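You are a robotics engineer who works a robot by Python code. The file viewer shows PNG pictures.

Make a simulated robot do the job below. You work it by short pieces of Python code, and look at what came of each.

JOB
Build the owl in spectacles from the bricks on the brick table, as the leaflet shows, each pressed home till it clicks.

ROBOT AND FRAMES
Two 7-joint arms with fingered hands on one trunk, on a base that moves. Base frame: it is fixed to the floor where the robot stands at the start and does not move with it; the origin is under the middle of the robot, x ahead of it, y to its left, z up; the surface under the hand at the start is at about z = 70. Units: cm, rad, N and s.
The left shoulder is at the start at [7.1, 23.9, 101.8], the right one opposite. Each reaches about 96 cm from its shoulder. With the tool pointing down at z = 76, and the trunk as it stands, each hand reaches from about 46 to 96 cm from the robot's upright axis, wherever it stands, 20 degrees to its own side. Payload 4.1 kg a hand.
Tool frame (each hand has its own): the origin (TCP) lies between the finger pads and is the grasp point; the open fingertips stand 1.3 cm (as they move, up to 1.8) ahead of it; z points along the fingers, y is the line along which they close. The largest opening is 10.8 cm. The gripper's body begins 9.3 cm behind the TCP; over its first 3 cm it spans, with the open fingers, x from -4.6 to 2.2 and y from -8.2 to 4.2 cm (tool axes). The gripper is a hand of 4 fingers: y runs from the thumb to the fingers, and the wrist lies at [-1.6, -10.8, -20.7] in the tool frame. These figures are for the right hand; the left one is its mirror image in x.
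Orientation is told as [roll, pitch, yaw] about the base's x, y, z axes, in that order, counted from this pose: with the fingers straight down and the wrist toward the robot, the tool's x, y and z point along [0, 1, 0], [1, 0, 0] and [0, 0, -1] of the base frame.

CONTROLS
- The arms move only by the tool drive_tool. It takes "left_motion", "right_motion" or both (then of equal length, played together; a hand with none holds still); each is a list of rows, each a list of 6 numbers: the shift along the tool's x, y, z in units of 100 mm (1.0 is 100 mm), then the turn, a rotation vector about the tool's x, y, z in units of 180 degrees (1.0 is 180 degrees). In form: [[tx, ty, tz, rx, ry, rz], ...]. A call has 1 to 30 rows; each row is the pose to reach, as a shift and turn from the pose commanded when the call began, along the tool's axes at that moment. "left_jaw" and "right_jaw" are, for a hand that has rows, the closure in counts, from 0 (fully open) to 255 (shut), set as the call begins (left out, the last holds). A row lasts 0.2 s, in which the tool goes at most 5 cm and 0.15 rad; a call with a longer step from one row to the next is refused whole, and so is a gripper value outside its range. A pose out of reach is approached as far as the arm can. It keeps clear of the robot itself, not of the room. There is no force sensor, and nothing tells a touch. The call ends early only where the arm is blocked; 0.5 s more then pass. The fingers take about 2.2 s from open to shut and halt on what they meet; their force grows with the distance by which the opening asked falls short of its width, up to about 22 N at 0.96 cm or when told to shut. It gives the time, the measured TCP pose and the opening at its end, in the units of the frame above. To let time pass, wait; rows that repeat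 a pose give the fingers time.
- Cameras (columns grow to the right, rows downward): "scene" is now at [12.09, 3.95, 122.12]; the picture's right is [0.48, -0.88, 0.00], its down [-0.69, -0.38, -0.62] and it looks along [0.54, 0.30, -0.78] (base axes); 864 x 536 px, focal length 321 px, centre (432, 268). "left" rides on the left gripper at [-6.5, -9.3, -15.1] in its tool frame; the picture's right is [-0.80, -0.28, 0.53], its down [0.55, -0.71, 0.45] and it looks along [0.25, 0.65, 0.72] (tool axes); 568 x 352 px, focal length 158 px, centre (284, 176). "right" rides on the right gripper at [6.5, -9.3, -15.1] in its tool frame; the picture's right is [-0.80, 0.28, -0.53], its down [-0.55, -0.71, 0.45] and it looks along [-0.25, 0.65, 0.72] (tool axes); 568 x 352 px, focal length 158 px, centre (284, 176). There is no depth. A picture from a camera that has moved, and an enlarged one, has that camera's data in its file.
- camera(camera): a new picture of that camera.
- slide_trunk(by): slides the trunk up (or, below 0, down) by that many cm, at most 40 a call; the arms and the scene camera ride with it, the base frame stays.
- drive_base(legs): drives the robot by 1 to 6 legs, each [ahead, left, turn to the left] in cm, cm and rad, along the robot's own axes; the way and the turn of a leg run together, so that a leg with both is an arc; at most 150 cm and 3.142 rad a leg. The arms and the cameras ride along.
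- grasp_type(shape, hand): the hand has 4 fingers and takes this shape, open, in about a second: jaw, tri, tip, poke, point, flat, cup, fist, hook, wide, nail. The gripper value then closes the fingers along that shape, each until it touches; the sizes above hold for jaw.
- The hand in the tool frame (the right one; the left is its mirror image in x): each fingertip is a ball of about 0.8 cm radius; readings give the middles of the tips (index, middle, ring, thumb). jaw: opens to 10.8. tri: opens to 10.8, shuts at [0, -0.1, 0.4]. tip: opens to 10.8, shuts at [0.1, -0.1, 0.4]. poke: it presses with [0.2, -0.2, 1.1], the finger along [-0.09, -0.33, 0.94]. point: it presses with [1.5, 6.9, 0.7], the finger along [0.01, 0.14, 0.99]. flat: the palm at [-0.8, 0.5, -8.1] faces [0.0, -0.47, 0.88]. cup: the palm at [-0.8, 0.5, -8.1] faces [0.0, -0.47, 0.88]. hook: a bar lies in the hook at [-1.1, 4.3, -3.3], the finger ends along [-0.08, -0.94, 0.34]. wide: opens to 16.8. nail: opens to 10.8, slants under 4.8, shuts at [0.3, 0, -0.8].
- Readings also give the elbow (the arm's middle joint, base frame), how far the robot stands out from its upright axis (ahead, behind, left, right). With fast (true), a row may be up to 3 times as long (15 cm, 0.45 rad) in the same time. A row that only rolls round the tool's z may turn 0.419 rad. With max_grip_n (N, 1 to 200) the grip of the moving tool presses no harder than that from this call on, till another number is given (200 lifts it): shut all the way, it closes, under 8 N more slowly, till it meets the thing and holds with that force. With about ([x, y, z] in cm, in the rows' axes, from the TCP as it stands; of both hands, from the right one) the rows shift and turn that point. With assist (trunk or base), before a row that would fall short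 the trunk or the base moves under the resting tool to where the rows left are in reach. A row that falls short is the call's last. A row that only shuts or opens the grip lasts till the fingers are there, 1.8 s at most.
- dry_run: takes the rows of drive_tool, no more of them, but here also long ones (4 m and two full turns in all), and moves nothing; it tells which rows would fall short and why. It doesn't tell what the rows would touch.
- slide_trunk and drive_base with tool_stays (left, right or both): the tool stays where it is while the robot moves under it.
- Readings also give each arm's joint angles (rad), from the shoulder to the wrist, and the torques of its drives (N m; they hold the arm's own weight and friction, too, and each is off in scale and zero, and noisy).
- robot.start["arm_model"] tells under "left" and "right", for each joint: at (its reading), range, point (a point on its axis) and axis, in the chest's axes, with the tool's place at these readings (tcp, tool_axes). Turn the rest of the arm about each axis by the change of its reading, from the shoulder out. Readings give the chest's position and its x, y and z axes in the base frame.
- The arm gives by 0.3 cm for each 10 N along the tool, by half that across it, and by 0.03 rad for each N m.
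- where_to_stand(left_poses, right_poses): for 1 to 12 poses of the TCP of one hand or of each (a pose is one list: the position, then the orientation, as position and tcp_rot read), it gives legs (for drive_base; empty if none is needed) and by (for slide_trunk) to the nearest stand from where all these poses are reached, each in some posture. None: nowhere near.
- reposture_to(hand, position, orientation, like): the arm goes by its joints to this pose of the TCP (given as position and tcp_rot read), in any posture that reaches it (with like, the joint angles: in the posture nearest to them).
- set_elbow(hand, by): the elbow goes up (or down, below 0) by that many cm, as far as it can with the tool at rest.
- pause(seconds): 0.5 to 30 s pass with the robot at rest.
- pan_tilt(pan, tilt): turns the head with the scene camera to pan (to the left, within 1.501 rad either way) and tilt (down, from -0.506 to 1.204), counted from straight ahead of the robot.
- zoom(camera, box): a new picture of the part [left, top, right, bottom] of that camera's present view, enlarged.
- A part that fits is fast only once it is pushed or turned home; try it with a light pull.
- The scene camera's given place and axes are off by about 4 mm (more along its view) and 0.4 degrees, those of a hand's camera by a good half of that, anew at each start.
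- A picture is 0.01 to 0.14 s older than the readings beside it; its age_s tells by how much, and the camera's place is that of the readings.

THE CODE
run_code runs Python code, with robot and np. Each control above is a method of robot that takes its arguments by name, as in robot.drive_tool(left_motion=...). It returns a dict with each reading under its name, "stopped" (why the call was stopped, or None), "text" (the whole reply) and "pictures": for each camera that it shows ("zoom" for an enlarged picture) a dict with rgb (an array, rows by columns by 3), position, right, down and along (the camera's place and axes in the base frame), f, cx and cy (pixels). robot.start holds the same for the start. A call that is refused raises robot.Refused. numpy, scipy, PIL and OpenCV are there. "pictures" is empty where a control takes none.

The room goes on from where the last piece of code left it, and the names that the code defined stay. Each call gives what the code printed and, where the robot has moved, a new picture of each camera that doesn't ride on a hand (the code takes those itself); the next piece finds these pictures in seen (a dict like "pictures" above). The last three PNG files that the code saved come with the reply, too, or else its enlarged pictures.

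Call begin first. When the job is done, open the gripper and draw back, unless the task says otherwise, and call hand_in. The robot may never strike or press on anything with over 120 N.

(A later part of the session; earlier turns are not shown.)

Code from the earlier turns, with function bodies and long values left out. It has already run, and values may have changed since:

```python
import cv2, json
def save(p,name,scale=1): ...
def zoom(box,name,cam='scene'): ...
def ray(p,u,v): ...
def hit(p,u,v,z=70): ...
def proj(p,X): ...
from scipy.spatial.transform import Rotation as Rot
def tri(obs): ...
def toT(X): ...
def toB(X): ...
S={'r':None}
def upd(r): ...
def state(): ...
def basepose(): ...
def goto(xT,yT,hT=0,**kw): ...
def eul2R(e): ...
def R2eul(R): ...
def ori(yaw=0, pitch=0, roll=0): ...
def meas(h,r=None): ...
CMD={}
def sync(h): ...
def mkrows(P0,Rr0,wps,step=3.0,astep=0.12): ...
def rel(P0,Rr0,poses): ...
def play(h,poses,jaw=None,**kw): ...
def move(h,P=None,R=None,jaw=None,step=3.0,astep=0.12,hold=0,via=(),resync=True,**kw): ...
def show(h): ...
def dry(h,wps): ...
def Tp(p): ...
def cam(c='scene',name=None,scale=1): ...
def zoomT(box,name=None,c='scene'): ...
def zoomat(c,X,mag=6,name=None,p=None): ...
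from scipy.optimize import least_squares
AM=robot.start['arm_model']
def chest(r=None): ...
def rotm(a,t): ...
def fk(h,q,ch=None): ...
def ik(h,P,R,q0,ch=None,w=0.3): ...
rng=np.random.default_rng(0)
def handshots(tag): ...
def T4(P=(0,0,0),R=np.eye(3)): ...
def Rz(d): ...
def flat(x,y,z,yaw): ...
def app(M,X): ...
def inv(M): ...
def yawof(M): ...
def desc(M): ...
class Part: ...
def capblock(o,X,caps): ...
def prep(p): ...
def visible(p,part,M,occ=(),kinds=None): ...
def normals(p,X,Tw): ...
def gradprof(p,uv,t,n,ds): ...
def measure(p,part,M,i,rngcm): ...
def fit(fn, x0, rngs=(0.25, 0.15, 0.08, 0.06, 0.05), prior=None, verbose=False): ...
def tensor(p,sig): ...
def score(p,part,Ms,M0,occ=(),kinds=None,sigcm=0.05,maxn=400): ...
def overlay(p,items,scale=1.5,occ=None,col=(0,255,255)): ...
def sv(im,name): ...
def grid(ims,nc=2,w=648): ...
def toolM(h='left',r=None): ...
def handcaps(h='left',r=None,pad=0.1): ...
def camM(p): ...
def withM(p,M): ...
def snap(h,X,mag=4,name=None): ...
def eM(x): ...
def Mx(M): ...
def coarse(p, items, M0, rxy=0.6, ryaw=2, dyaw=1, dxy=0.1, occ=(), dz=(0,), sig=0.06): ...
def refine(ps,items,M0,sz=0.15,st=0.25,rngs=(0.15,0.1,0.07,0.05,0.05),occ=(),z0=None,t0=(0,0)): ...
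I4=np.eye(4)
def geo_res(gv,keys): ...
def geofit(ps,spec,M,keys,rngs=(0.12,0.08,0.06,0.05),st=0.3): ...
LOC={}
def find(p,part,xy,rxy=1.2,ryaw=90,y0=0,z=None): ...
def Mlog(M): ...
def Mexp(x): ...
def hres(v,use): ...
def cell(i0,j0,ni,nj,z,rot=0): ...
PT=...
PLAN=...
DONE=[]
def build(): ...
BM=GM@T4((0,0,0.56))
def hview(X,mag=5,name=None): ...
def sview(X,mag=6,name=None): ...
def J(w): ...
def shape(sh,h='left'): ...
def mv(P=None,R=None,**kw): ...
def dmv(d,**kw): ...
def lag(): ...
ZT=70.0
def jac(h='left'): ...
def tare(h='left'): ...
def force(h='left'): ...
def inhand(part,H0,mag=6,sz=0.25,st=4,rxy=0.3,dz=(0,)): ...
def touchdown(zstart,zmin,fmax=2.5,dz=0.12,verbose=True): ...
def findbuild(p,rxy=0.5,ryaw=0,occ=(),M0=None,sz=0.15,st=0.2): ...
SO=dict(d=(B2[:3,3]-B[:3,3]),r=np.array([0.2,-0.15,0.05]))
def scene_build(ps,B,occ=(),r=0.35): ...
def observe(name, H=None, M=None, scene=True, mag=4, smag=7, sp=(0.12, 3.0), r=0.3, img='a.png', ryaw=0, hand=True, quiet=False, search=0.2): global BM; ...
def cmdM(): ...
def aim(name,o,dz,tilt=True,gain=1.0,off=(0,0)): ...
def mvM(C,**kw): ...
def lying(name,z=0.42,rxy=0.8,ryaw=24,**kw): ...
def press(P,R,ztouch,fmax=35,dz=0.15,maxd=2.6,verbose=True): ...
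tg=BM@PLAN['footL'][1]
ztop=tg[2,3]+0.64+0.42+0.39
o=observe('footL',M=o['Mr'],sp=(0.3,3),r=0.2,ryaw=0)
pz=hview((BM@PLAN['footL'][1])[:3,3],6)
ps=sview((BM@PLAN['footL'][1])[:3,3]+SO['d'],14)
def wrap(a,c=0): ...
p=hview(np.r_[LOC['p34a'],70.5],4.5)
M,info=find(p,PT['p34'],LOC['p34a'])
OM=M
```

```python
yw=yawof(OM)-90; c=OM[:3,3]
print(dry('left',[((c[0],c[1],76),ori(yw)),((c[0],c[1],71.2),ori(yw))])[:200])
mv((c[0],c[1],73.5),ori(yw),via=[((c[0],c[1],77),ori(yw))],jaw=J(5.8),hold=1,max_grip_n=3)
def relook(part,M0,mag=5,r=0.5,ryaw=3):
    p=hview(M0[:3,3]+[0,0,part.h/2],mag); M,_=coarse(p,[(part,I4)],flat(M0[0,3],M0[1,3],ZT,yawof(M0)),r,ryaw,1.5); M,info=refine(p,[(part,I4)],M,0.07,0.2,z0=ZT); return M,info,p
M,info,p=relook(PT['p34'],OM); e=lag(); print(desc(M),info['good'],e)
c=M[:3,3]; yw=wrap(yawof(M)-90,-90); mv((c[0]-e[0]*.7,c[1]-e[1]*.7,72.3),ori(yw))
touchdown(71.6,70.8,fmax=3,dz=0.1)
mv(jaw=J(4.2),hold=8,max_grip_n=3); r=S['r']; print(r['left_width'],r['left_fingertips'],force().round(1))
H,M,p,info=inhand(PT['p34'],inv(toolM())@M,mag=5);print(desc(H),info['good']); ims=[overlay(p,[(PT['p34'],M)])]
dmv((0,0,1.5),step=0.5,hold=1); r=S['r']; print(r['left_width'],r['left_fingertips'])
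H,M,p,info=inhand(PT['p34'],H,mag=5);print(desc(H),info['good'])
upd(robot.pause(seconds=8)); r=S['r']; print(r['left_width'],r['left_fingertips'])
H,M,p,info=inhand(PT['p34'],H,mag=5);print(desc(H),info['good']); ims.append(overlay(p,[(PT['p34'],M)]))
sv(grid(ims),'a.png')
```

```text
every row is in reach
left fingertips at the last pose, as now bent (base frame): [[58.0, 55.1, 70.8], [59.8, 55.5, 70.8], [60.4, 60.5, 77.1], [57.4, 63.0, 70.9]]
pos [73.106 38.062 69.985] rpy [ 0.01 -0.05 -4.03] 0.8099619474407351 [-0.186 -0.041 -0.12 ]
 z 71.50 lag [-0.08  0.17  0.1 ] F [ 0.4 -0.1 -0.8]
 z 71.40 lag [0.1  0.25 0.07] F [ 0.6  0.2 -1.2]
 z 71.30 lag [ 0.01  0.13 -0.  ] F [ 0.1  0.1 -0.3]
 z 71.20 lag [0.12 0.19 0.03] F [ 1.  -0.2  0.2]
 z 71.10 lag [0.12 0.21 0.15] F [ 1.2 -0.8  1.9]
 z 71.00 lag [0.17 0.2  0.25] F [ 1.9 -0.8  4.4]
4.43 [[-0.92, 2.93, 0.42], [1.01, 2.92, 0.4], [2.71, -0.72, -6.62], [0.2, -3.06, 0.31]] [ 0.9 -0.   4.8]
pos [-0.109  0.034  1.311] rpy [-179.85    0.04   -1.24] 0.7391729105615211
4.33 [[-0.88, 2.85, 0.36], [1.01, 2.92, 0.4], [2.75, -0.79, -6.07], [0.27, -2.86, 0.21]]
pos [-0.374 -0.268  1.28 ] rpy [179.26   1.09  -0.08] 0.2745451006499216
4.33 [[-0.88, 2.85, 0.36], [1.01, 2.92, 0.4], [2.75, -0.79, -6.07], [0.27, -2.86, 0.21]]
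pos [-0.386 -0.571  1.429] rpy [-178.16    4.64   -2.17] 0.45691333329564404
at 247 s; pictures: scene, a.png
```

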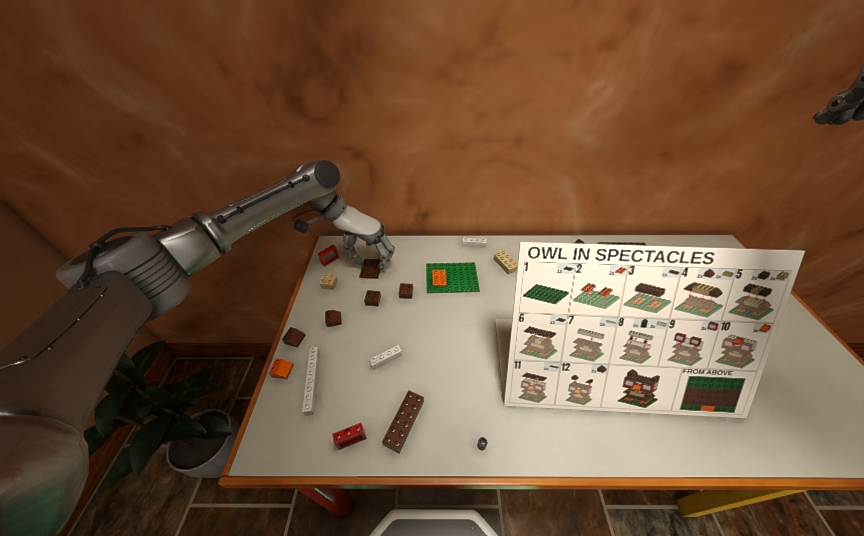

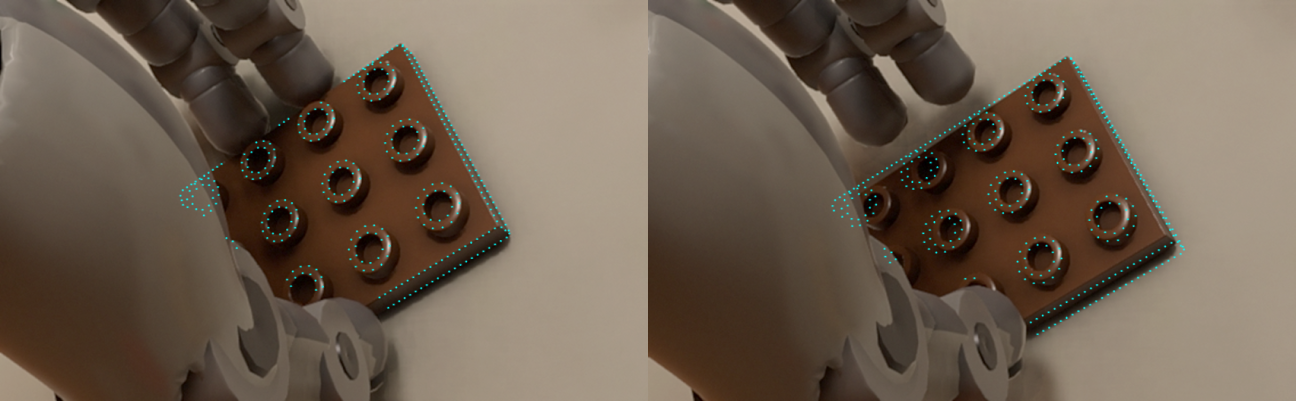

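```python
dmv((0,0,2.5),jaw=J(6),hold=2); shape('nail'); mv(jaw=J(5.25),hold=6); print(S['r']['left_width'],S['r']['left_fingertips'])
M,info,p=relook(PT['p34'],OM); e=lag(); print(desc(M),info['good'],e); OM=M
c=M[:3,3]; yw=wrap(yawof(M)-90,-90); mv((c[0]-e[0]*.7,c[1]-e[1]*.7,71.6),ori(yw))
touchdown(70.7,69.5,fmax=6,dz=0.12)
def fing():
    r=S['r'];f=np.array(r['left_fingertips']);return 'w %.2f idx %s th %s'%(r['left_width'],f[0],f[3])
print(fing())
ims=[]
for g in (5,10,16):
    mv(jaw=255,hold=4,max_grip_n=g); print(g,fing(),force().round(1),lag().round(2))
    ims.append(sview(c+SO['d'],14)['rgb'])
H,M,p,info=inhand(PT['p34'],inv(toolM())@M,mag=5);print(desc(H),desc(M),info['good']); ims.append(overlay(p,[(PT['p34'],M)]))
sv(grid([cv2.resize(i,(648,402)) for i in ims]),'a.png')
```

```text
5.33 [[-0.03, 3.37, -0.52], [0.91, -0.37, -5.07], [2.75, -0.79, -6.07], [0.2, -3.35, -0.63]]
pos [73.075 38.155 69.953] rpy [ 0.04 -0.04 -3.04] 0.8248833854700073 [-0.107  0.023 -0.15 ]
 z 70.58 lag [-0.22  0.24  0.01] F [ 0.   0.1 -0.2]
 z 70.46 lag [-0.07  0.15 -0.02] F [-0.1  0.2  0.7]
 z 70.34 lag [-0.08  0.18  0.08] F [-0.4 -0.2  2.1]
 z 70.22 lag [-0.09  0.17  0.17] F [-0.1 -0.3  4.4]
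 z 70.10 lag [-0.07  0.17  0.21] F [-0.4 -0.4  6.7]
w 5.29 idx [-0.03  3.37 -0.52] th [ 0.2  -3.39 -0.72]
5 w 4.13 idx [-0.15  2.67 -0.8 ] th [ 0.02 -3.06 -0.85] [ 0.4 -0.4  3.3] [0.06 0.23 0.14]
10 w 4.11 idx [-0.15  2.67 -0.8 ] th [ 0.02 -3.06 -0.85] [ 0.2 -0.7  3.5] [0.06 0.23 0.14]
16 w 4.07 idx [-0.15  2.67 -0.8 ] th [ 0.02 -3.06 -0.85] [ 0.3 -0.3  3.2] [0.06 0.23 0.15]
pos [ 0.041 -0.001  0.256] rpy [179.72   0.4    0.38] pos [73.254 38.37  69.994] rpy [-0.17 -0.51 -3.83] 0.7877533032792265
at 259 s; pictures: scene, a.png
```

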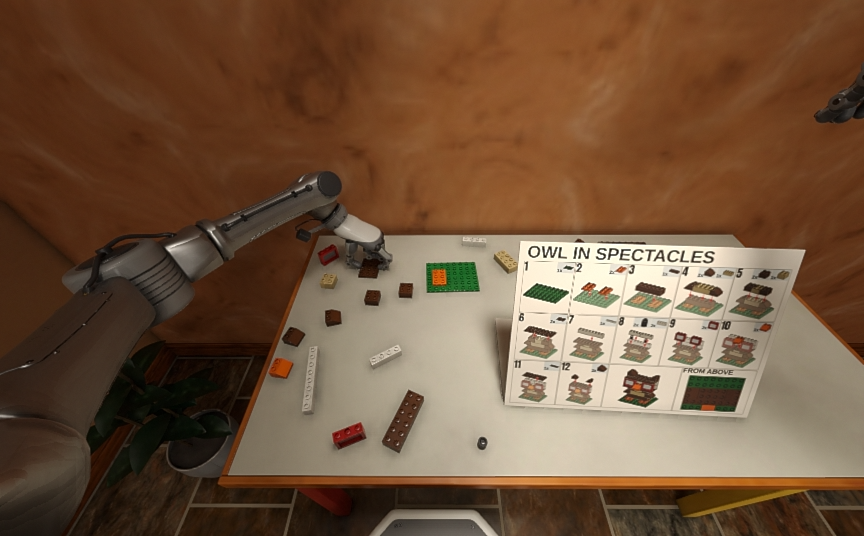

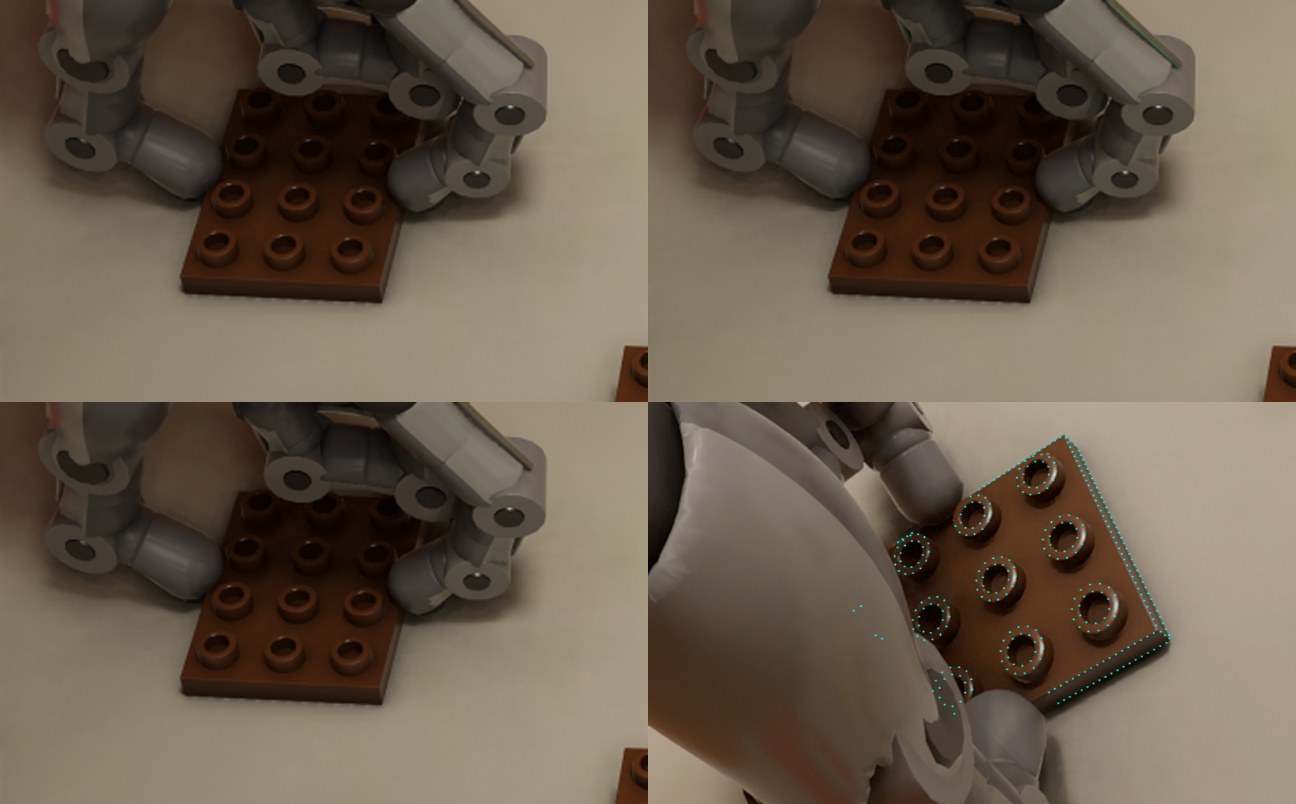

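```python
mv(jaw=J(4.8),hold=4,max_grip_n=5); print(fing(),force().round(1),lag().round(2))
for k in range(5):
    dmv((0,0,-0.1)); F=force(); print(CMD['left'][0][2].round(2),fing(),F.round(1),lag().round(2))
    if F[2]>8: break
mv(jaw=255,hold=4,max_grip_n=5); print(fing(),force().round(1),lag().round(2))
H,M,p,info=inhand(PT['p34'],inv(toolM())@M,mag=5);print(desc(H),info['good'])
ims=[sview(c+SO['d'],14)['rgb']]
dmv((0,0,1.8),step=0.6,hold=0); print(fing())
H,M,p,info=inhand(PT['p34'],H,mag=5);print(desc(H),info['good']); ims.append(sview(c+SO['d']+[0,0,1],14)['rgb'])
upd(robot.pause(seconds=8)); print(fing())
H,M,p,info=inhand(PT['p34'],H,mag=5);print(desc(H),info['good']); ims.append(sview(c+SO['d']+[0,0,1],14)['rgb']);ims.append(overlay(p,[(PT['p34'],M)]))
sv(grid([cv2.resize(i,(648,402)) for i in ims]),'a.png')
```

```text
w 4.84 idx [ 0.05  3.05 -0.82] th [ 0.26 -3.32 -0.84] [-0.8 -0.9  3.9] [-0.18  0.11  0.11]
70.0 w 4.84 idx [ 0.05  3.05 -0.82] th [ 0.26 -3.32 -0.84] [-0.9 -0.9  4.4] [-0.18  0.1   0.22]
69.9 w 4.84 idx [ 0.05  3.05 -0.82] th [ 0.26 -3.32 -0.84] [-1.3 -1.3  7.7] [-0.18  0.11  0.31]
69.8 w 4.82 idx [ 0.05  3.05 -0.82] th [ 0.26 -3.32 -0.84] [-1.5 -1.  11.6] [-0.17  0.13  0.38]
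w 4.34 idx [-0.09  2.77 -0.85] th [ 0.06 -2.97 -0.85] [ 0.8 -1.2  6.9] [-0.04  0.08  0.24]
pos [-0.014  0.005  0.046] rpy [179.77   0.33   0.6 ] 0.7891181100524076
w 3.91 idx [-0.09  2.67 -0.68] th [ 0.07 -2.93 -0.73]
pos [ 0.044 -0.026  0.43 ] rpy [-179.43    8.59    0.15] 0.7822008272105089
w 3.84 idx [-0.14  2.62 -0.68] th [ 0.07 -2.93 -0.73]
pos [ 0.049 -0.023  0.489] rpy [-179.34    9.07    0.52] 0.8063850243075273
at 272 s; pictures: scene, a.png
```

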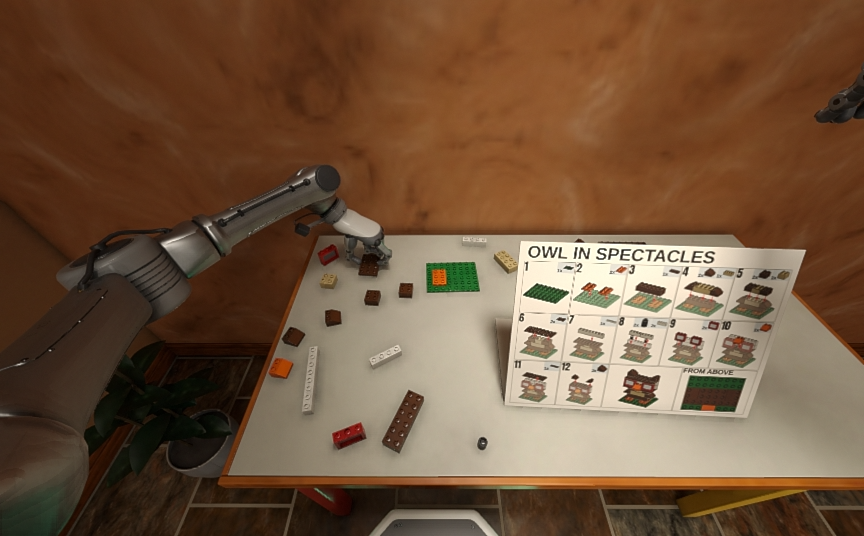

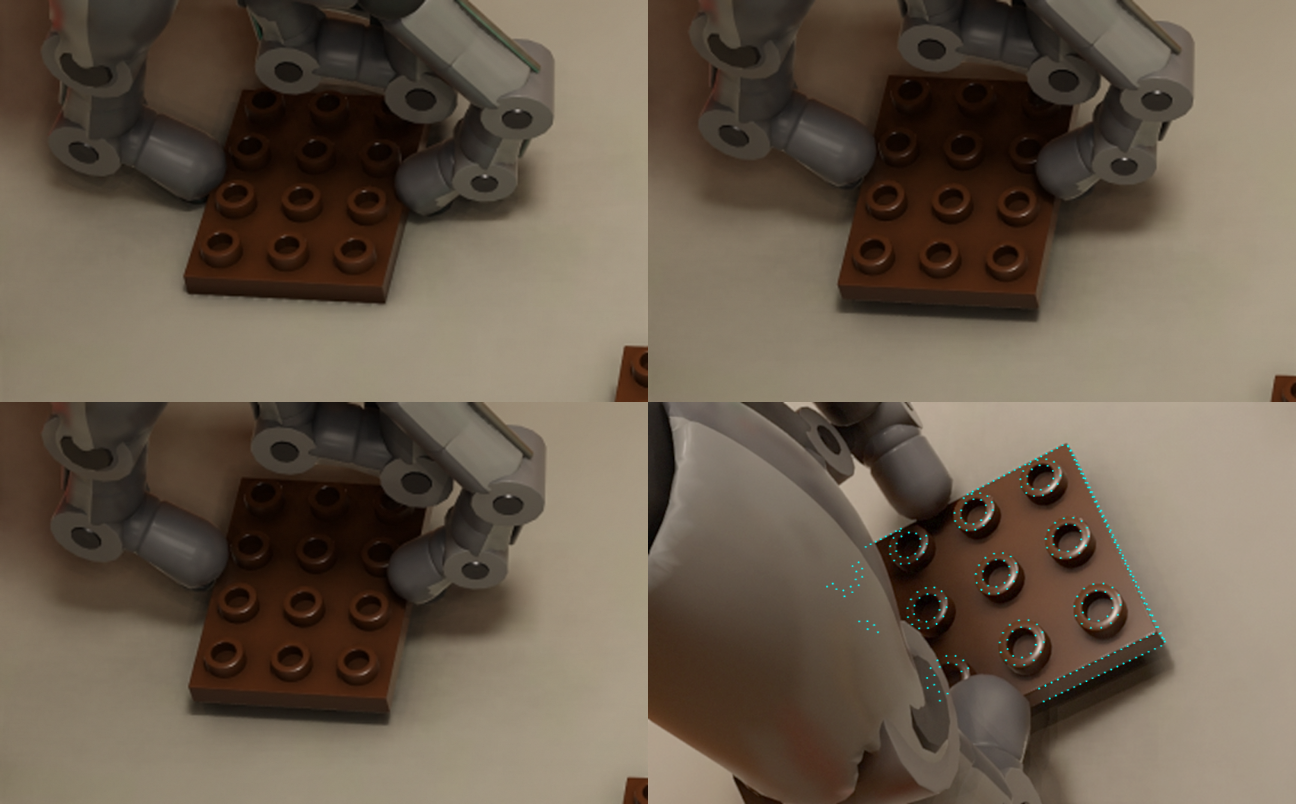

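```python
dmv((0,0,-0.5),jaw=255,max_grip_n=2,hold=1); print(fing())
for k in range(3):
    H,M,p,info=inhand(PT['p34'],H,mag=5);print(S['r']['clock'],desc(H),'z',M[2,3].round(2),round(info['good'],2),fing())
    if k<2: upd(robot.pause(seconds=12))
sv(overlay(p,[(PT['p34'],M)],1.1),'a.png')
```

```text
w 3.95 idx [-0.15  2.64 -0.89] th [ 0.11 -3.02 -0.99]
273.3 pos [ 0.056 -0.068  0.438] rpy [-179.65    9.48    0.36] z 70.71 0.83 w 3.95 idx [-0.15  2.64 -0.89] th [ 0.11 -3.02 -0.99]
285.3 pos [ 0.049 -0.085  0.437] rpy [180.     9.6    0.36] z 70.7 0.86 w 3.94 idx [-0.15  2.64 -0.89] th [ 0.04 -2.99 -0.72]
297.3 pos [ 0.054 -0.08   0.444] rpy [179.92   9.71   0.31] z 70.7 0.86 w 3.94 idx [-0.15  2.64 -0.89] th [ 0.04 -2.99 -0.72]
at 297 s; pictures: scene, a.png
```

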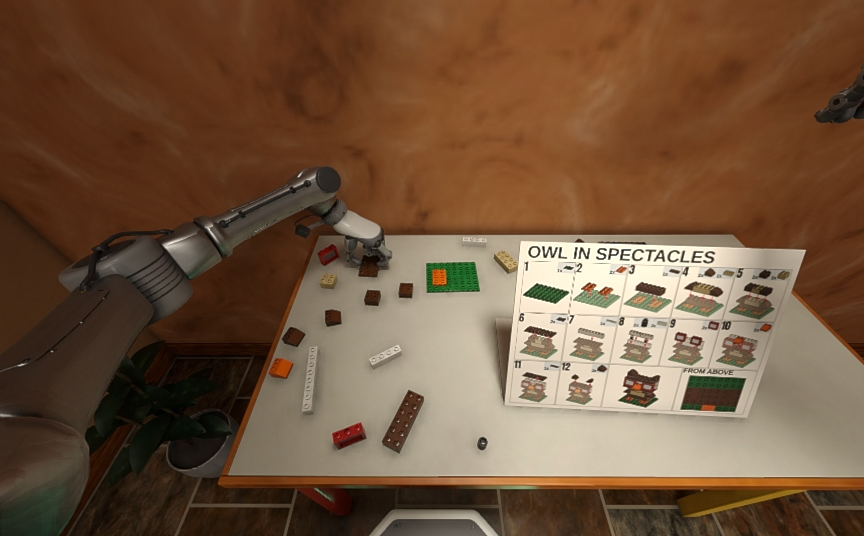

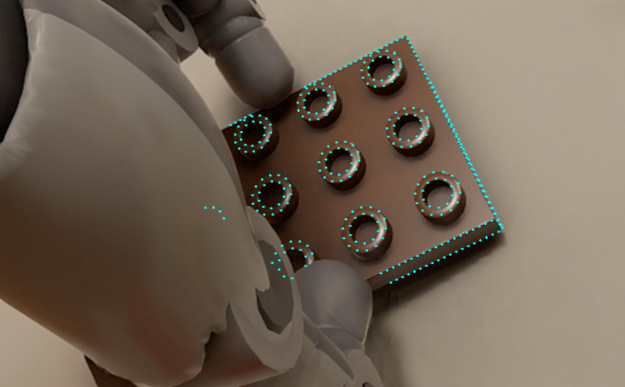

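```python
dmv((0,0,1.2),step=0.6)
mv((74,37,72.4),ori(2),step=1,astep=0.08,hold=1); print(fing())
H,M,p,info=inhand(PT['p34'],H,mag=5);print(desc(H),desc(M),round(info['good'],2))
mv((74,37,70.45),step=0.5,hold=1); mv(jaw=J(5.2),hold=4); dmv((0,0,4),step=1.0)
M,info,p=relook(PT['p34'],flat(74,37,70,yawof(M)),r=0.8,ryaw=6); print(desc(M),info['good']); POS={'p34a':M}
sv(overlay(p,[(PT['p34'],M)],1.1),'a.png')
# clearance model and posture search
def leafdist(X):
    X=np.atleast_2d(X); y=np.clip(X[:,1],-33.5,8.9); xb=38.3+(y-8.7)*0.04; 
    a=np.stack([xb,np.full(len(X),70.)],1); b=np.stack([xb+15.5,np.full(len(X),97.3)],1); q=X[:,[0,2]]
    t=np.clip(((q-a)*(b-a)).sum(1)/((b-a)**2).sum(1),0,1); d=np.linalg.norm(q-a-(b-a)*t[:,None],axis=1)
    inside=(q[:,0]>xb+(q[:,1]-70)*15.5/27.3)&(q[:,1]<97.3); d=np.where(inside,np.minimum(d,np.maximum(q[:,0]-(xb+17),0)),d)
    return np.hypot(d,X[:,1]-y)
def spheres(h,q,ch=None):
    P,R,pts=fk(h,q,ch); sx=1 if h=='left' else -1; o=[]
    for t in np.linspace(0,1,7): o.append(('upper',pts[1]*(1-t)+pts[3]*t,7.5-1*t)); o.append(('fore',pts[3]*(1-t)+pts[5]*t,7-2*t if t>0.3 else 7.5))
    o.append(('wrist',pts[5],6.0))
    ax=np.array(AM[h]['axis'][5]); p1=fk(h,np.array(q)+[0,0,0,0,0,0.01,0],ch)[1]; ax=Rot.from_matrix(p1@R.T).as_rotvec(); ax/=np.linalg.norm(ax)
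    o+= [('wrist',pts[5]+ax*5,5.0),('wrist',pts[5]-ax*5,5.0),('wrist',pts[6],5.0)]
    for c,r in [((-6.5*sx,-9.3,-15.1),2.8),((1.3*sx,-3,-11.5),4.6),((1.3*sx,1,-9),4.2)]: o.append(('hand',P+R@np.array(c),r))
    return o
def clear(h,q,ch=None):
    sp=spheres(h,q,ch); X=np.array([s_[1] for s_ in sp]); r=np.array([s_[2] for s_ in sp])
    dl=leafdist(X)-r; dw=88-X[:,0]-r; dt=np.where((X[:,0]>20)&(X[:,1]<62)&(X[:,1]>-70),X[:,2]-74.5-r,99)
    return dict(leaf=(round(dl.min(),1),sp[dl.argmin()][0]),wall=round(dw.min(),1),table=round(dt.min(),1))
print(clear('left',S['r']['left_joint angles']),clear('right',S['r']['right_joint angles']))
def best(P,R,base,cz,h='left',n=10):
    ch=(np.array([base[0]+0.5,base[1],cz]),Rz(base[2] if len(base)>2 else 0)); out=[]
    for k in range(n):
        q0=np.array([1.2,0.5,-1.2,1.4,1.3,-1.0,0])+rng.normal(size=7)*[.4,.4,.6,.3,.7,.3,.7]
        q,e=ik(h,np.array(P,float),R,q0,ch)
        if e<0.1: out.append((clear(h,q,ch)['leaf'],q.round(2),fk(h,q,ch)[2][3].round(0)))
    out.sort(key=lambda t:-t[0][0]); return out
for cz in (118,128):
  for by in (-30,-50):
    for yw in (-45,-90):
        o_=best((71,-38.3,71),ori(yw),(2,by),cz); print(cz,by,yw,len(o_),o_[:1],o_[-1:])
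```

```text
w 3.91 idx [-0.15  2.64 -0.89] th [ 0.09 -2.91 -0.8 ]
pos [ 0.127 -0.075  0.644] rpy [179.58  12.6    0.39] pos [73.855 37.243 71.716] rpy [ -0.6  -12.54  91.42] 0.54
pos [73.81  37.181 70.002] rpy [ 0.   -0.04 90.6 ] 0.8038247297912003
{'leaf': (np.float64(20.5), 'hand'), 'wall': np.float64(9.0), 'table': np.float64(5.1)} {'leaf': (np.float64(24.0), 'hand'), 'wall': np.float64(37.0), 'table': np.float64(46.3)}
118 -30 -45 10 [((np.float64(-2.5), 'fore'), array([ 1.22,  0.35, -1.73,  1.28,  0.78, -0.51,  0.92]), array([ 47.,  -4., 106.]))] [((np.float64(-6.0), 'fore'), array([ 0.74,  0.08, -0.77,  1.21,  0.51, -1.01,  0.12]), array([37., -9., 91.]))]
118 -30 -90 10 [((np.float64(0.1), 'fore'), array([ 1.32,  0.19, -1.61,  0.81,  2.2 , -0.73, -1.07]), array([ 48., -11., 108.]))] [((np.float64(-6.3), 'fore'), array([ 0.96,  0.03, -0.64,  0.83,  1.15, -1.18, -1.  ]), array([ 42., -12.,  98.]))]
118 -50 -45 10 [((np.float64(-4.4), 'fore'), array([ 1.03,  0.75, -1.53,  1.52,  0.89, -0.49,  0.53]), array([ 42.,  -8., 106.]))] [((np.float64(-6.0), 'fore'), array([ 0.64,  0.51, -0.78,  1.49,  0.81, -0.96,  0.01]), array([ 35., -12.,  93.]))]
118 -50 -90 10 [((np.float64(3.1), 'fore'), array([ 1.39,  0.53, -2.38,  0.96,  0.29,  0.72,  1.05]), array([ 48., -18., 113.]))] [((np.float64(-6.1), 'fore'), array([ 0.85,  0.47, -0.76,  1.13,  1.46, -1.21, -1.08]), array([ 41., -15.,  98.]))]
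128 -30 -45 10 [((np.float64(-2.3), 'fore'), array([ 1.08,  0.18, -1.78,  0.93,  0.81, -0.34,  0.81]), array([ 44.,  -9., 110.]))] [((np.float64(-5.3), 'fore'), array([ 0.86,  0.11, -1.21,  0.9 ,  0.71, -0.59,  0.3 ]), array([ 40.,  -9., 104.]))]
128 -30 -90 0 [] []
128 -50 -45 10 [((np.float64(-2.8), 'fore'), array([ 0.91,  0.59, -1.53,  1.23,  0.91, -0.36,  0.39]), array([ 41., -12., 109.]))] [((np.float64(-5.4), 'fore'), array([ 0.58,  0.36, -0.73,  1.2 ,  0.79, -0.8 , -0.21]), array([ 34., -17.,  99.]))]
128 -50 -90 10 [((np.float64(1.6), 'fore'), array([ 1.08,  0.33, -1.44,  0.55,  2.25, -0.92, -1.56]), array([ 45., -23., 112.]))] [((np.float64(-2.3), 'fore'), array([ 0.87,  0.25, -0.65,  0.64,  1.41, -1.15, -1.44]), array([ 42., -23., 106.]))]
at 307 s; pictures: scene, a.png
```

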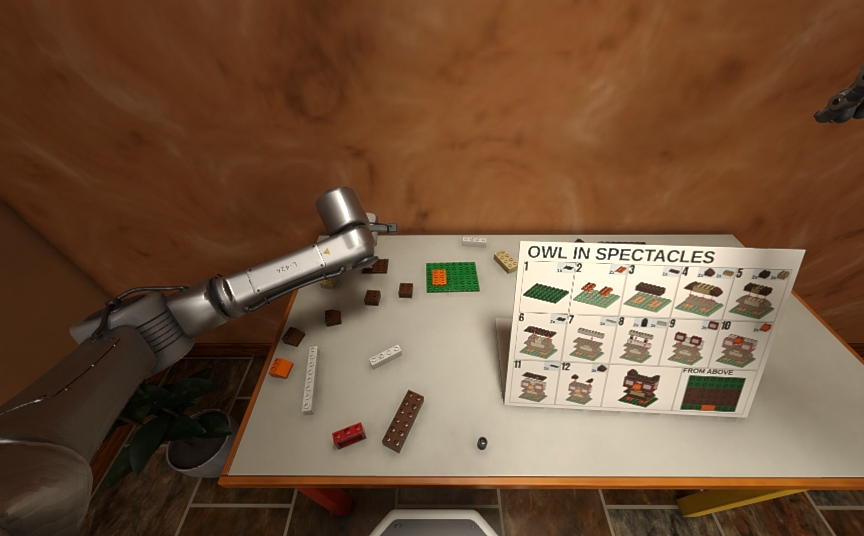

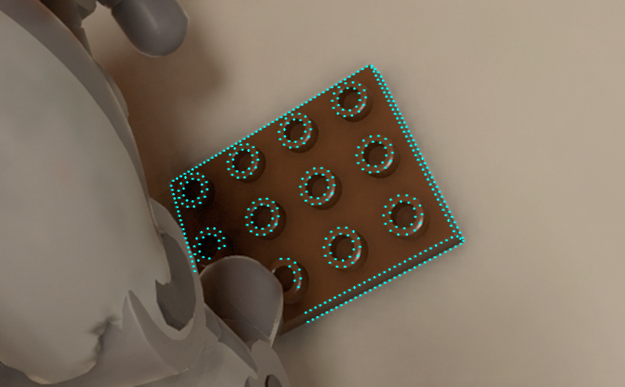

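```python
print(dry('left',[((66,42,86),ori(-20)),((45,55,88),ori(-100))])[:200])
mv((45,55,88),ori(-100),via=[((72,38,84),ori(0)),((66,42,86),ori(-20))],step=4,resync=True); show('left')
pb=cam('left','a.png',2)
```

```text
every row is in reach
left fingertips at the last pose, as now bent (base frame): [[26.4, 62.7, 88.6], [26.8, 66.6, 93.2], [28.5, 67.2, 94.1], [25.6, 69.5, 88.8]]
left T [45.05 54.9  87.9 ] rpy [   0.    -0.3 -100. ] w 5.25 elbow [ 19.  83. 110.] q [ 0.52  1.57 -0.42  2.24  2.18 -1.23 -1.01]
at 311 s; pictures: scene, a.png
```

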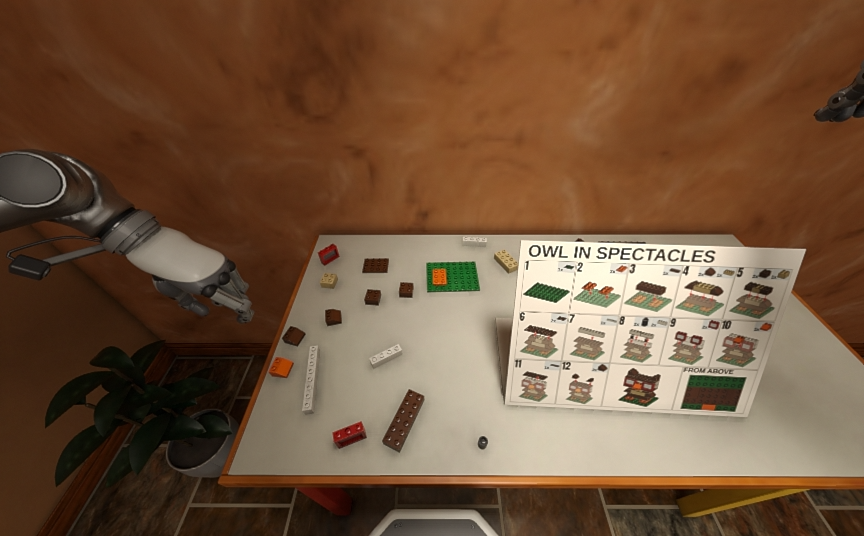

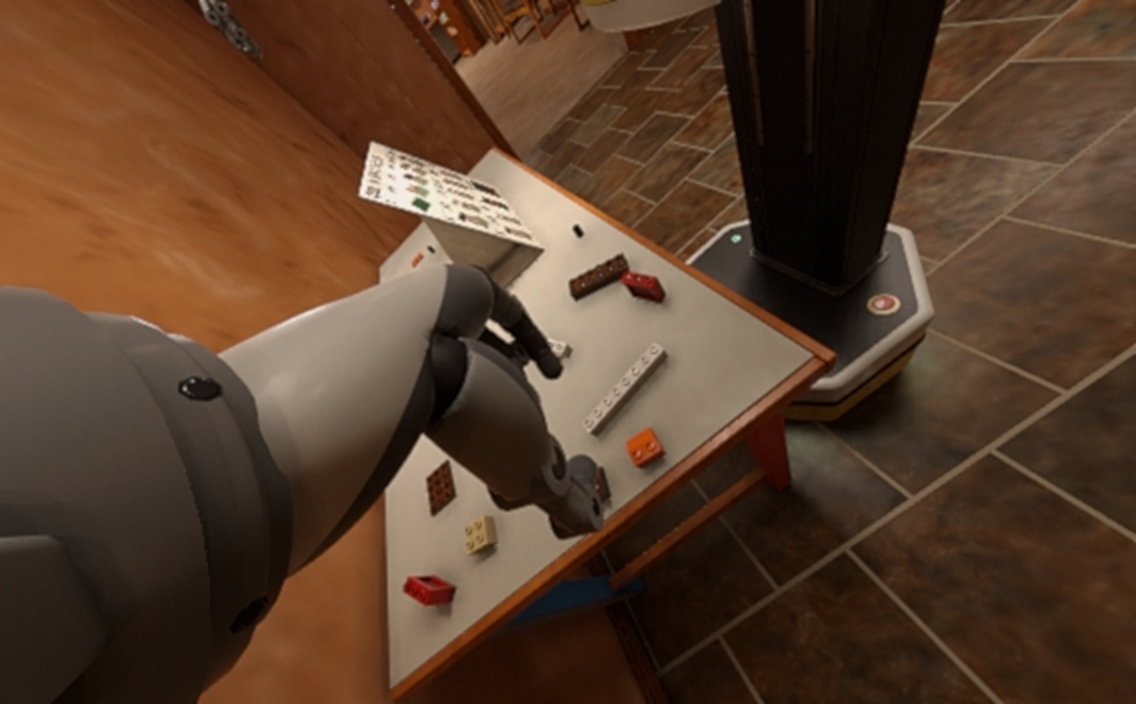

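```python
for z in (25,30):
    print(z,[ (hit(pb,u/2,v/2,z)[:2]-[2.6,22.3]).round(0) for u,v in [(752,257),(838,293),(888,252),(930,312),(835,392),(908,232),(728,228)]])
print('leg',hit(pb,785/2,487/2,0).round(0),hit(pb,772/2,490/2,0).round(0))
pcur=cam('scene')
print('base front',[(hit(pcur,u,v,z)[:2]-[2.6,22.3]).round(0) for z in (25,30) for u,v in [(388,511),(484,510)]],'leg',hit(pcur,353,510,0).round(0),hit(pcur,338,515,0).round(0))
print('chest bottom ray',[hit(pb,u/2,v/2,z).round(0) for u,v in [(590,25),(700,10)] for z in (85,90)])
for bx in (14,20):
 for cz in (122,132):
  for by in (-22,):
    for yw in (-30,-60,-90):
        o_=best((71,-38.3,71),ori(yw),(bx,by),cz); print(bx,cz,by,yw,len(o_),[(float(t[0][0]),t[0][1],t[2]) for t in o_[:1]+o_[-1:]])
```

```text
25 [array([ -6., -12.]), array([-7., 11.]), array([-20.,  11.]), array([-11.,  25.]), array([12., 26.]), array([-26.,  11.]), array([-10., -25.])]
30 [array([-3., -8.]), array([-4., 13.]), array([-16.,  13.]), array([-8., 27.]), array([14., 28.]), array([-22.,  13.]), array([ -7., -21.])]
leg [33. 54.  0.] [36. 53.  0.]
base front [array([26., 12.]), array([ 26., -14.]), array([26., 11.]), array([ 26., -13.])] leg [32. 48.  0.] [31. 53.  0.]
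chest bottom ray [array([  3., -14.,  85.]), array([13.,  8., 90.]), array([ 5., 19., 85.]), array([15., 32., 90.])]
14 122 -22 -30 10 [(-3.2, 'fore', array([ 55.,   0., 102.])), (-7.5, 'fore', array([50., -0., 96.]))]
14 122 -22 -60 10 [(-0.8, 'fore', array([ 56.,   2., 104.])), (-7.5, 'fore', array([52.,  2., 98.]))]
14 122 -22 -90 10 [(5.1, 'fore', array([ 59.,  -2., 110.])), (-7.5, 'fore', array([51., -1., 97.]))]
14 132 -22 -30 9 [(-1.6, 'fore', array([ 51.,  -4., 107.])), (-6.0, 'fore', array([ 42.,  -6., 100.]))]
14 132 -22 -60 10 [(0.1, 'fore', array([ 52.,  -2., 108.])), (-6.0, 'fore', array([ 40.,  -9., 100.]))]
14 132 -22 -90 10 [(4.8, 'fore', array([ 54.,  -7., 112.])), (-2.2, 'fore', array([ 47.,  -9., 105.]))]
20 122 -22 -30 10 [(0.6, 'wrist', array([ 63.,  -1., 106.])), (-7.5, 'fore', array([53.,  1., 93.]))]
20 122 -22 -60 10 [(-1.9, 'fore', array([59.,  4., 99.])), (-7.5, 'fore', array([50.,  1., 90.]))]
20 122 -22 -90 10 [(7.9, 'hand', array([ 66.,  -2., 114.])), (-7.5, 'fore', array([54.,  1., 94.]))]
20 132 -22 -30 9 [(0.3, 'wrist', array([ 57.,  -2., 107.])), (-6.1, 'fore', array([47., -2., 99.]))]
20 132 -22 -60 10 [(0.4, 'fore', array([ 56.,   1., 106.])), (-5.9, 'fore', array([ 49.,  -1., 100.]))]
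20 132 -22 -90 10 [(6.4, 'fore', array([ 60.,  -2., 111.])), (-4.4, 'fore', array([ 51.,  -3., 102.]))]
at 311 s; pictures: none, as the robot has not moved
```

```python
mv((72,20,84),ori(-80),via=[((60,42,88),ori(-70))],step=4); show('left')
def spheres(h,q,ch=None):
    P,R,pts=fk(h,q,ch); sx=1 if h=='left' else -1; o=[]
    a2=fk(h,np.array(q)+[0,0,0.01,0,0,0,0],ch)[1]; a2=Rot.from_matrix(a2@R.T).as_rotvec(); a2/=np.linalg.norm(a2)
    a4=fk(h,np.array(q)+[0,0,0,0,0.01,0,0],ch)[1]; a4=Rot.from_matrix(a4@R.T).as_rotvec(); a4/=np.linalg.norm(a4)
    e1=pts[2]+a2*(a2@(pts[3]-pts[2])); w1=pts[4]+a4*(a4@(pts[5]-pts[4]))
    for t in np.linspace(0,1,8): o.append(('upper',pts[2]*(1-t)+e1*t,5.5))
    o.append(('elbow',pts[3],5.5)); o.append(('elbow',(pts[3]+pts[4])/2,5.2))
    for t in np.linspace(0,1,8): o.append(('fore',pts[4]*(1-t)+w1*t,4.6-0.8*t))
    ax=fk(h,np.array(q)+[0,0,0,0,0,0.01,0],ch)[1]; ax=Rot.from_matrix(ax@R.T).as_rotvec(); ax/=np.linalg.norm(ax)
    o+= [('wrist',pts[5],4.5),('wrist',pts[5]+ax*4.5,4.3),('wrist',pts[5]-ax*4.5,4.3),('wrist',pts[6],4.0)]
    for c,r in [((-6.8*sx,-10,-16),2.5),((1.3*sx,-4,-12),4.0),((1.3*sx,1,-9),3.8)]: o.append(('hand',P+R@np.array(c),r))
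    return o
def drawsph(p,h='left'):
    im=np.array(p['rgb']).copy()
    for n,c,r in spheres(h,S['r'][h+'_joint angles']):
        zc=(c-p['position'])@p['along']
        if zc>12: u,v=proj(p,c); cv2.circle(im,(int(u),int(v)),int(r*p['f']/zc),(0,255,255),1)
    return im
p=zoomT([60,110,520,395]); sv(drawsph(p),'a.png')
```

```text
left T [72.06 20.11 83.99] rpy [ -0.3   0.5 -79.9] w 5.25 elbow [ 47.  56. 100.] q [ 1.2   0.53 -0.93  1.48  1.48 -1.18 -0.35]
at 314 s; pictures: scene, a.png
```

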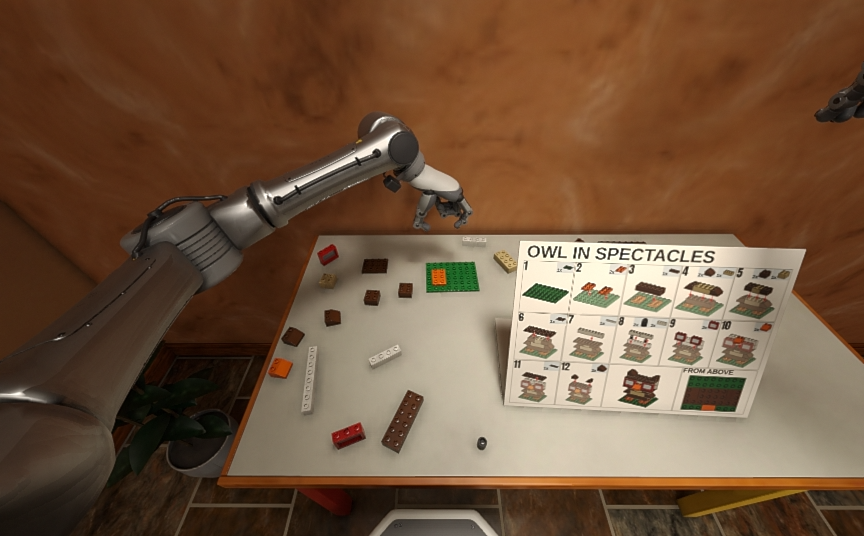

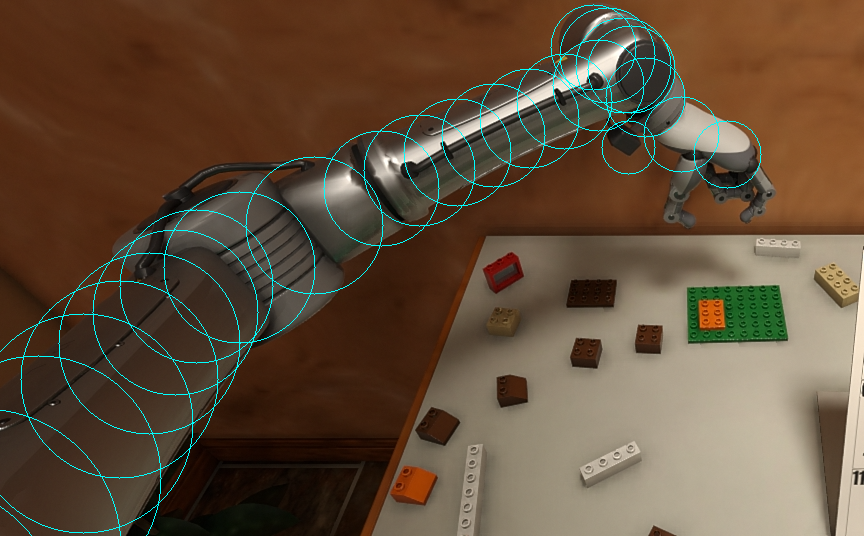

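```python
_sph=spheres
def spheres(h,q,ch=None):
    o=_sph(h,q,ch); P,R,pts=fk(h,q,ch)
    ax=fk(h,np.array(q)+[0,0,0,0.01,0,0,0],ch)[1]; ax=Rot.from_matrix(ax@R.T).as_rotvec(); ax/=np.linalg.norm(ax)
    return o+[('elbow',pts[3]+ax*2.5,5.5),('elbow',pts[3]-ax*2.5,5.5)]
def family(P,R,base,cz,h='left'):
    ch=(np.array([base[0]+0.5,base[1],cz]),Rz(base[2] if len(base)>2 else 0)); out=[]; q=np.array([1.2,0.5,-1.2,1.4,1.0,-1.0,0.5])
    rg=np.array(AM[h]['range'])
    for q3 in np.arange(-0.8,-2.41,-0.2):
        def f(q):
            p,r,_=fk(h,q,ch); return np.r_[p-P,30*Rot.from_matrix(r.T@R).as_rotvec(),3*(q[2]-q3)]
        o=least_squares(f,np.clip(q,rg[:,0]+.11,rg[:,1]-.11),bounds=(rg[:,0]+0.1,rg[:,1]-0.1),max_nfev=40); q=o.x
        if np.linalg.norm(o.fun[:6])<0.15: out.append((q.copy(),clear(h,q,ch),fk(h,q,ch)[2][3]))
    return out
for nm,P,yws in [('orb',(71,-38.3,70.1),(0,-45,-90)),('p38',(80.3,-29.4,70.1),(0,)),('p34b',(73.6,-15,70.1),(6,-84)),('blk',(63,-41,71.5),(-90,))]:
  for yw in yws:
    for bx,by,cz in [(21,-22,120),(21,-22,130),(21,-22,138),(21,-8,122)]:
        f_=family(np.array(P),ori(yw),(bx,by),cz)
        print(nm,yw,(bx,by,cz),' '.join('%.1f:%.0f%s'%(q[2],c['leaf'][0],c['leaf'][1][0]) for q,c,e in f_), f_[-1][2].round(0) if f_ else '',f_[-1][0].round(1) if f_ else '')
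```

```text
orb 0 (21, -22, 120) -0.9:-4f -1.0:-5f -1.2:-6e -1.4:-6u -1.6:-4e -1.8:-2f -2.0:-1f -2.2:-0f -2.4:1f [ 63. -19. 120.] [ 1.7 -0.2 -2.4  1.6  0.8 -0.9  2.7]
orb 0 (21, -22, 130) -0.9:-4f -1.0:-4f -1.2:-4f -1.4:-5f -1.6:-4e -1.8:-2f -2.0:-2f -2.2:-1f -2.4:-0f [ 62. -15. 117.] [ 1.4 -0.2 -2.4  1.3  0.7 -1.   2.6]
orb 0 (21, -22, 138) -1.0:-4f -1.2:-4f -1.4:-4f -1.6:-4f -1.8:-4f -2.0:-2f -2.2:-1f -2.4:-1f [ 57. -14. 116.] [ 1.  -0.2 -2.4  0.9  0.6 -0.9  2.4]
orb 0 (21, -8, 122)   
orb -45 (21, -22, 120) -0.8:-5f -1.0:-5e -1.2:-6u -1.4:-6u -1.6:-2e -1.8:2f -2.0:4h -2.2:4h -2.4:4h [ 67. -10. 118.] [ 1.6  0.1 -2.4  1.6  0.1 -0.6  2.4]
orb -45 (21, -22, 130) -0.8:-4f -1.0:-4f -1.2:-5f -1.4:-5e -1.6:-2e -1.8:2f -2.0:3f -2.2:4h -2.4:4h [ 65.  -8. 117.] [ 1.3 -0.  -2.4  1.3  0.  -0.5  2.3]
orb -45 (21, -22, 138) -0.8:-4f -1.0:-4f -1.2:-4f -1.4:-4f -1.6:-3f -1.8:-1f -2.0:2f -2.2:4h -2.4:4h [ 60.  -8. 117.] [ 1.1 -0.1 -2.4  0.9 -0.1 -0.4  2.2]
orb -45 (21, -8, 122) -1.1:-5e -1.2:-5e -1.4:-6u -1.6:-5e -1.8:2e -2.0:3f -2.2:4h -2.4:4h [ 61.  -6. 115.] [ 1.6 -0.3 -2.4  1.2  0.5 -0.4  2.2]
orb -90 (21, -22, 120) -0.8:-6e -1.0:-6u -1.2:-6u -1.4:-1e -1.6:4e -1.8:8h -2.0:8h -2.2:8h -2.2:8h [ 68.  -3. 113.] [ 1.4  0.2 -2.2  1.4  0.1  0.   1.4]
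orb -90 (21, -22, 130) -0.8:-5f -1.0:-5e -1.2:-3e -1.4:-1e -1.6:4e -1.8:8f -2.0:8h -2.2:8h -2.2:8h [ 64.  -5. 115.] [ 1.2  0.1 -2.2  1.1  0.4  0.1  1. ]
orb -90 (21, -22, 138) -0.8:-0f -1.0:1f -1.2:3f -1.4:5f -1.6:7f -1.8:8h -2.0:8h -2.2:8h -2.2:8h [ 59. -13. 118.] [ 1.1 -0.2 -2.2  0.7  2.8 -0.3 -1.3]
orb -90 (21, -8, 122) -0.9:-6e -1.0:-6u -1.2:-6e -1.4:-2e -1.6:2e -1.8:6e -2.0:8f -2.2:8h -2.2:8h [ 60.  -7. 115.] [ 1.6 -0.3 -2.2  0.9  2.6 -0.2 -0.7]
p38 0 (21, -22, 120) -0.8:-5e -1.0:-6u -1.2:-6u -1.4:-4e -1.6:1e -1.8:6e -2.0:7f -2.2:8f -2.4:9f [ 67.  -8. 119.] [ 1.6  0.1 -2.4  1.6  0.6 -0.9  2.6]
p38 0 (21, -22, 130) -0.8:-5f -1.0:-5f -1.2:-5e -1.4:-3e -1.6:-0e -1.8:4e -2.0:7f -2.2:8f -2.4:8f [ 65.  -7. 118.] [ 1.3  0.  -2.4  1.3  0.6 -0.8  2.5]
p38 0 (21, -22, 138) -0.8:-4f -1.0:-4f -1.2:-3f -1.4:-1f -1.6:1f -1.8:3f -2.0:4f -2.2:6f -2.4:7f [ 60.  -8. 117.] [ 1.1 -0.1 -2.4  0.9  0.5 -0.7  2.3]
p38 0 (21, -8, 122) -1.0:-5e -1.2:-6u -1.4:-6e -1.6:-2e -1.8:3e -2.0:6f -2.2:7f -2.4:7f [ 62.  -5. 116.] [ 1.6 -0.3 -2.4  1.1  1.  -0.8  2.3]
p34b 6 (21, -22, 120) -0.8:-5f -1.0:-5f -1.2:-5f -1.4:-4f -1.6:-1f -1.8:-0f -2.0:-0f -2.2:0f -2.4:1f [ 68.   6. 117.] [ 1.5  0.4 -2.4  2.   0.3 -1.1  2.7]
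p34b 6 (21, -22, 130) -0.8:-4f -1.0:-4f -1.2:-4f -1.4:-5f -1.6:-4f -1.8:-1f -2.0:-0f -2.2:0f -2.4:1f [ 66.   5. 118.] [ 1.3  0.4 -2.4  1.7  0.3 -1.1  2.7]
p34b 6 (21, -22, 138) -0.8:-4f -1.0:-4f -1.2:-4f -1.4:-4f -1.6:-4f -1.8:-2f -2.0:-0f -2.2:0f -2.4:1f [ 63.   4. 119.] [ 1.1  0.3 -2.4  1.4  0.2 -1.   2.6]
p34b 6 (21, -8, 122) -0.8:-4f -1.0:-5f -1.2:-5f -1.4:-4f -1.6:-1f -1.8:-0f -2.0:0f -2.2:1f -2.4:2f [ 67.   4. 119.] [ 1.6  0.  -2.4  1.7  0.6 -1.   2.7]
p34b -84 (21, -22, 120) -0.8:-3f -1.0:-0f -1.2:2f -1.4:4f -1.6:6f -1.8:7f -2.0:8f -2.2:9h -2.2:9h [ 64.  18. 115.] [ 1.3  0.7 -2.2  1.7  0.2  0.   1. ]
p34b -84 (21, -22, 130) -0.8:-5f -1.0:-3f -1.2:1f -1.4:4f -1.6:6f -1.8:8f -2.0:8f -2.1:8f [ 63.  15. 117.] [ 1.1  0.6 -2.1  1.5  0.5  0.1  0.6]
p34b -84 (21, -22, 138) -0.8:-2f -1.0:0f -1.2:3f -1.4:6f -1.6:8f -1.8:9h -2.0:9h -2.0:8h [ 63.   7. 121.] [ 1.1  0.4 -2.   1.1  2.8 -0.2 -1.6]
p34b -84 (21, -8, 122) -0.8:-3f -1.0:1f -1.2:3f -1.4:5f -1.6:7f -1.8:8f -2.0:9h -2.2:9h -2.2:9h [ 67.  20. 114.] [ 1.3  0.4 -2.2  1.5  0.   0.   1.4]
blk -90 (21, -22, 120) -0.8:-5f -1.0:-6e -1.2:-6u -1.4:-5e -1.6:-0h -1.8:-0h -2.0:-0h -2.2:-0h -2.2:-0h [ 67.  -7. 116.] [ 1.5  0.1 -2.2  1.5 -0.5 -0.1  2.2]
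blk -90 (21, -22, 130) -0.8:-4f -1.0:-4f -1.2:-5f -1.4:-4e -1.6:-0e -1.8:-0h -2.0:-0h -2.2:-0h -2.2:-0h [ 64.  -6. 115.] [ 1.2  0.1 -2.2  1.2 -0.3 -0.1  1.8]
blk -90 (21, -22, 138) -0.8:-4f -1.0:-4f -1.2:-4f -1.4:-2f -1.6:-1f -1.8:-0h -2.0:-0h -2.2:-0h -2.2:0h [ 59.  -6. 115.] [ 1.  -0.  -2.2  1.   0.   0.   1.3]
blk -90 (21, -8, 122) -1.1:-5e -1.1:-5e -1.2:-6u -1.4:-6e -1.6:-0e -1.8:-0h -2.0:-0h -2.2:-0h -2.3:-0h [ 62.  -4. 114.] [ 1.5 -0.2 -2.3  1.1  0.1  0.   1.8]
at 314 s; pictures: none, as the robot has not moved
```

```python
mv((52,45,105),ori(-70),step=4)
upd(robot.slide_trunk(by=24)); show('left'); show('right'); print(S['r']['chest position'],S['r']['stands out'])
goto(2,-10); goto(20,-12)
robot.pan_tilt(pan=-0.1,tilt=1.1)
print(clear('left',S['r']['left_joint angles']),clear('right',S['r']['right_joint angles']))
pq=zoomat('scene',[72,-15,70],2.2,'a.png')
```

```text
left T [ 52.49  45.06 128.91] rpy [ -0.1   0.1 -69.8] w 5.25 elbow [ 29.  80. 137.] q [ 1.04  1.39 -0.44  2.24  1.98 -1.31 -0.06]
right T [ 46.25 -21.32 139.91] rpy [-0.1  0.3  0.2] w 10.75 elbow [  8. -37. 148.] q [ 1.52  2.04 -0.99  1.91 -1.27  1.36 -2.81]
[-4.27, 21.95, 132.51] [55.8, 28.9, 65.1, 67.0]
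base T [ 1.883 -8.44  -0.005]
base T [ 19.735 -12.483  -0.001]
{'leaf': (np.float64(38.6), 'upper'), 'wall': np.float64(12.8), 'table': np.float64(54.1)} {'leaf': (np.float64(44.3), 'upper'), 'wall': np.float64(20.9), 'table': np.float64(57.8)}
at 326 s; pictures: scene, a.png
```

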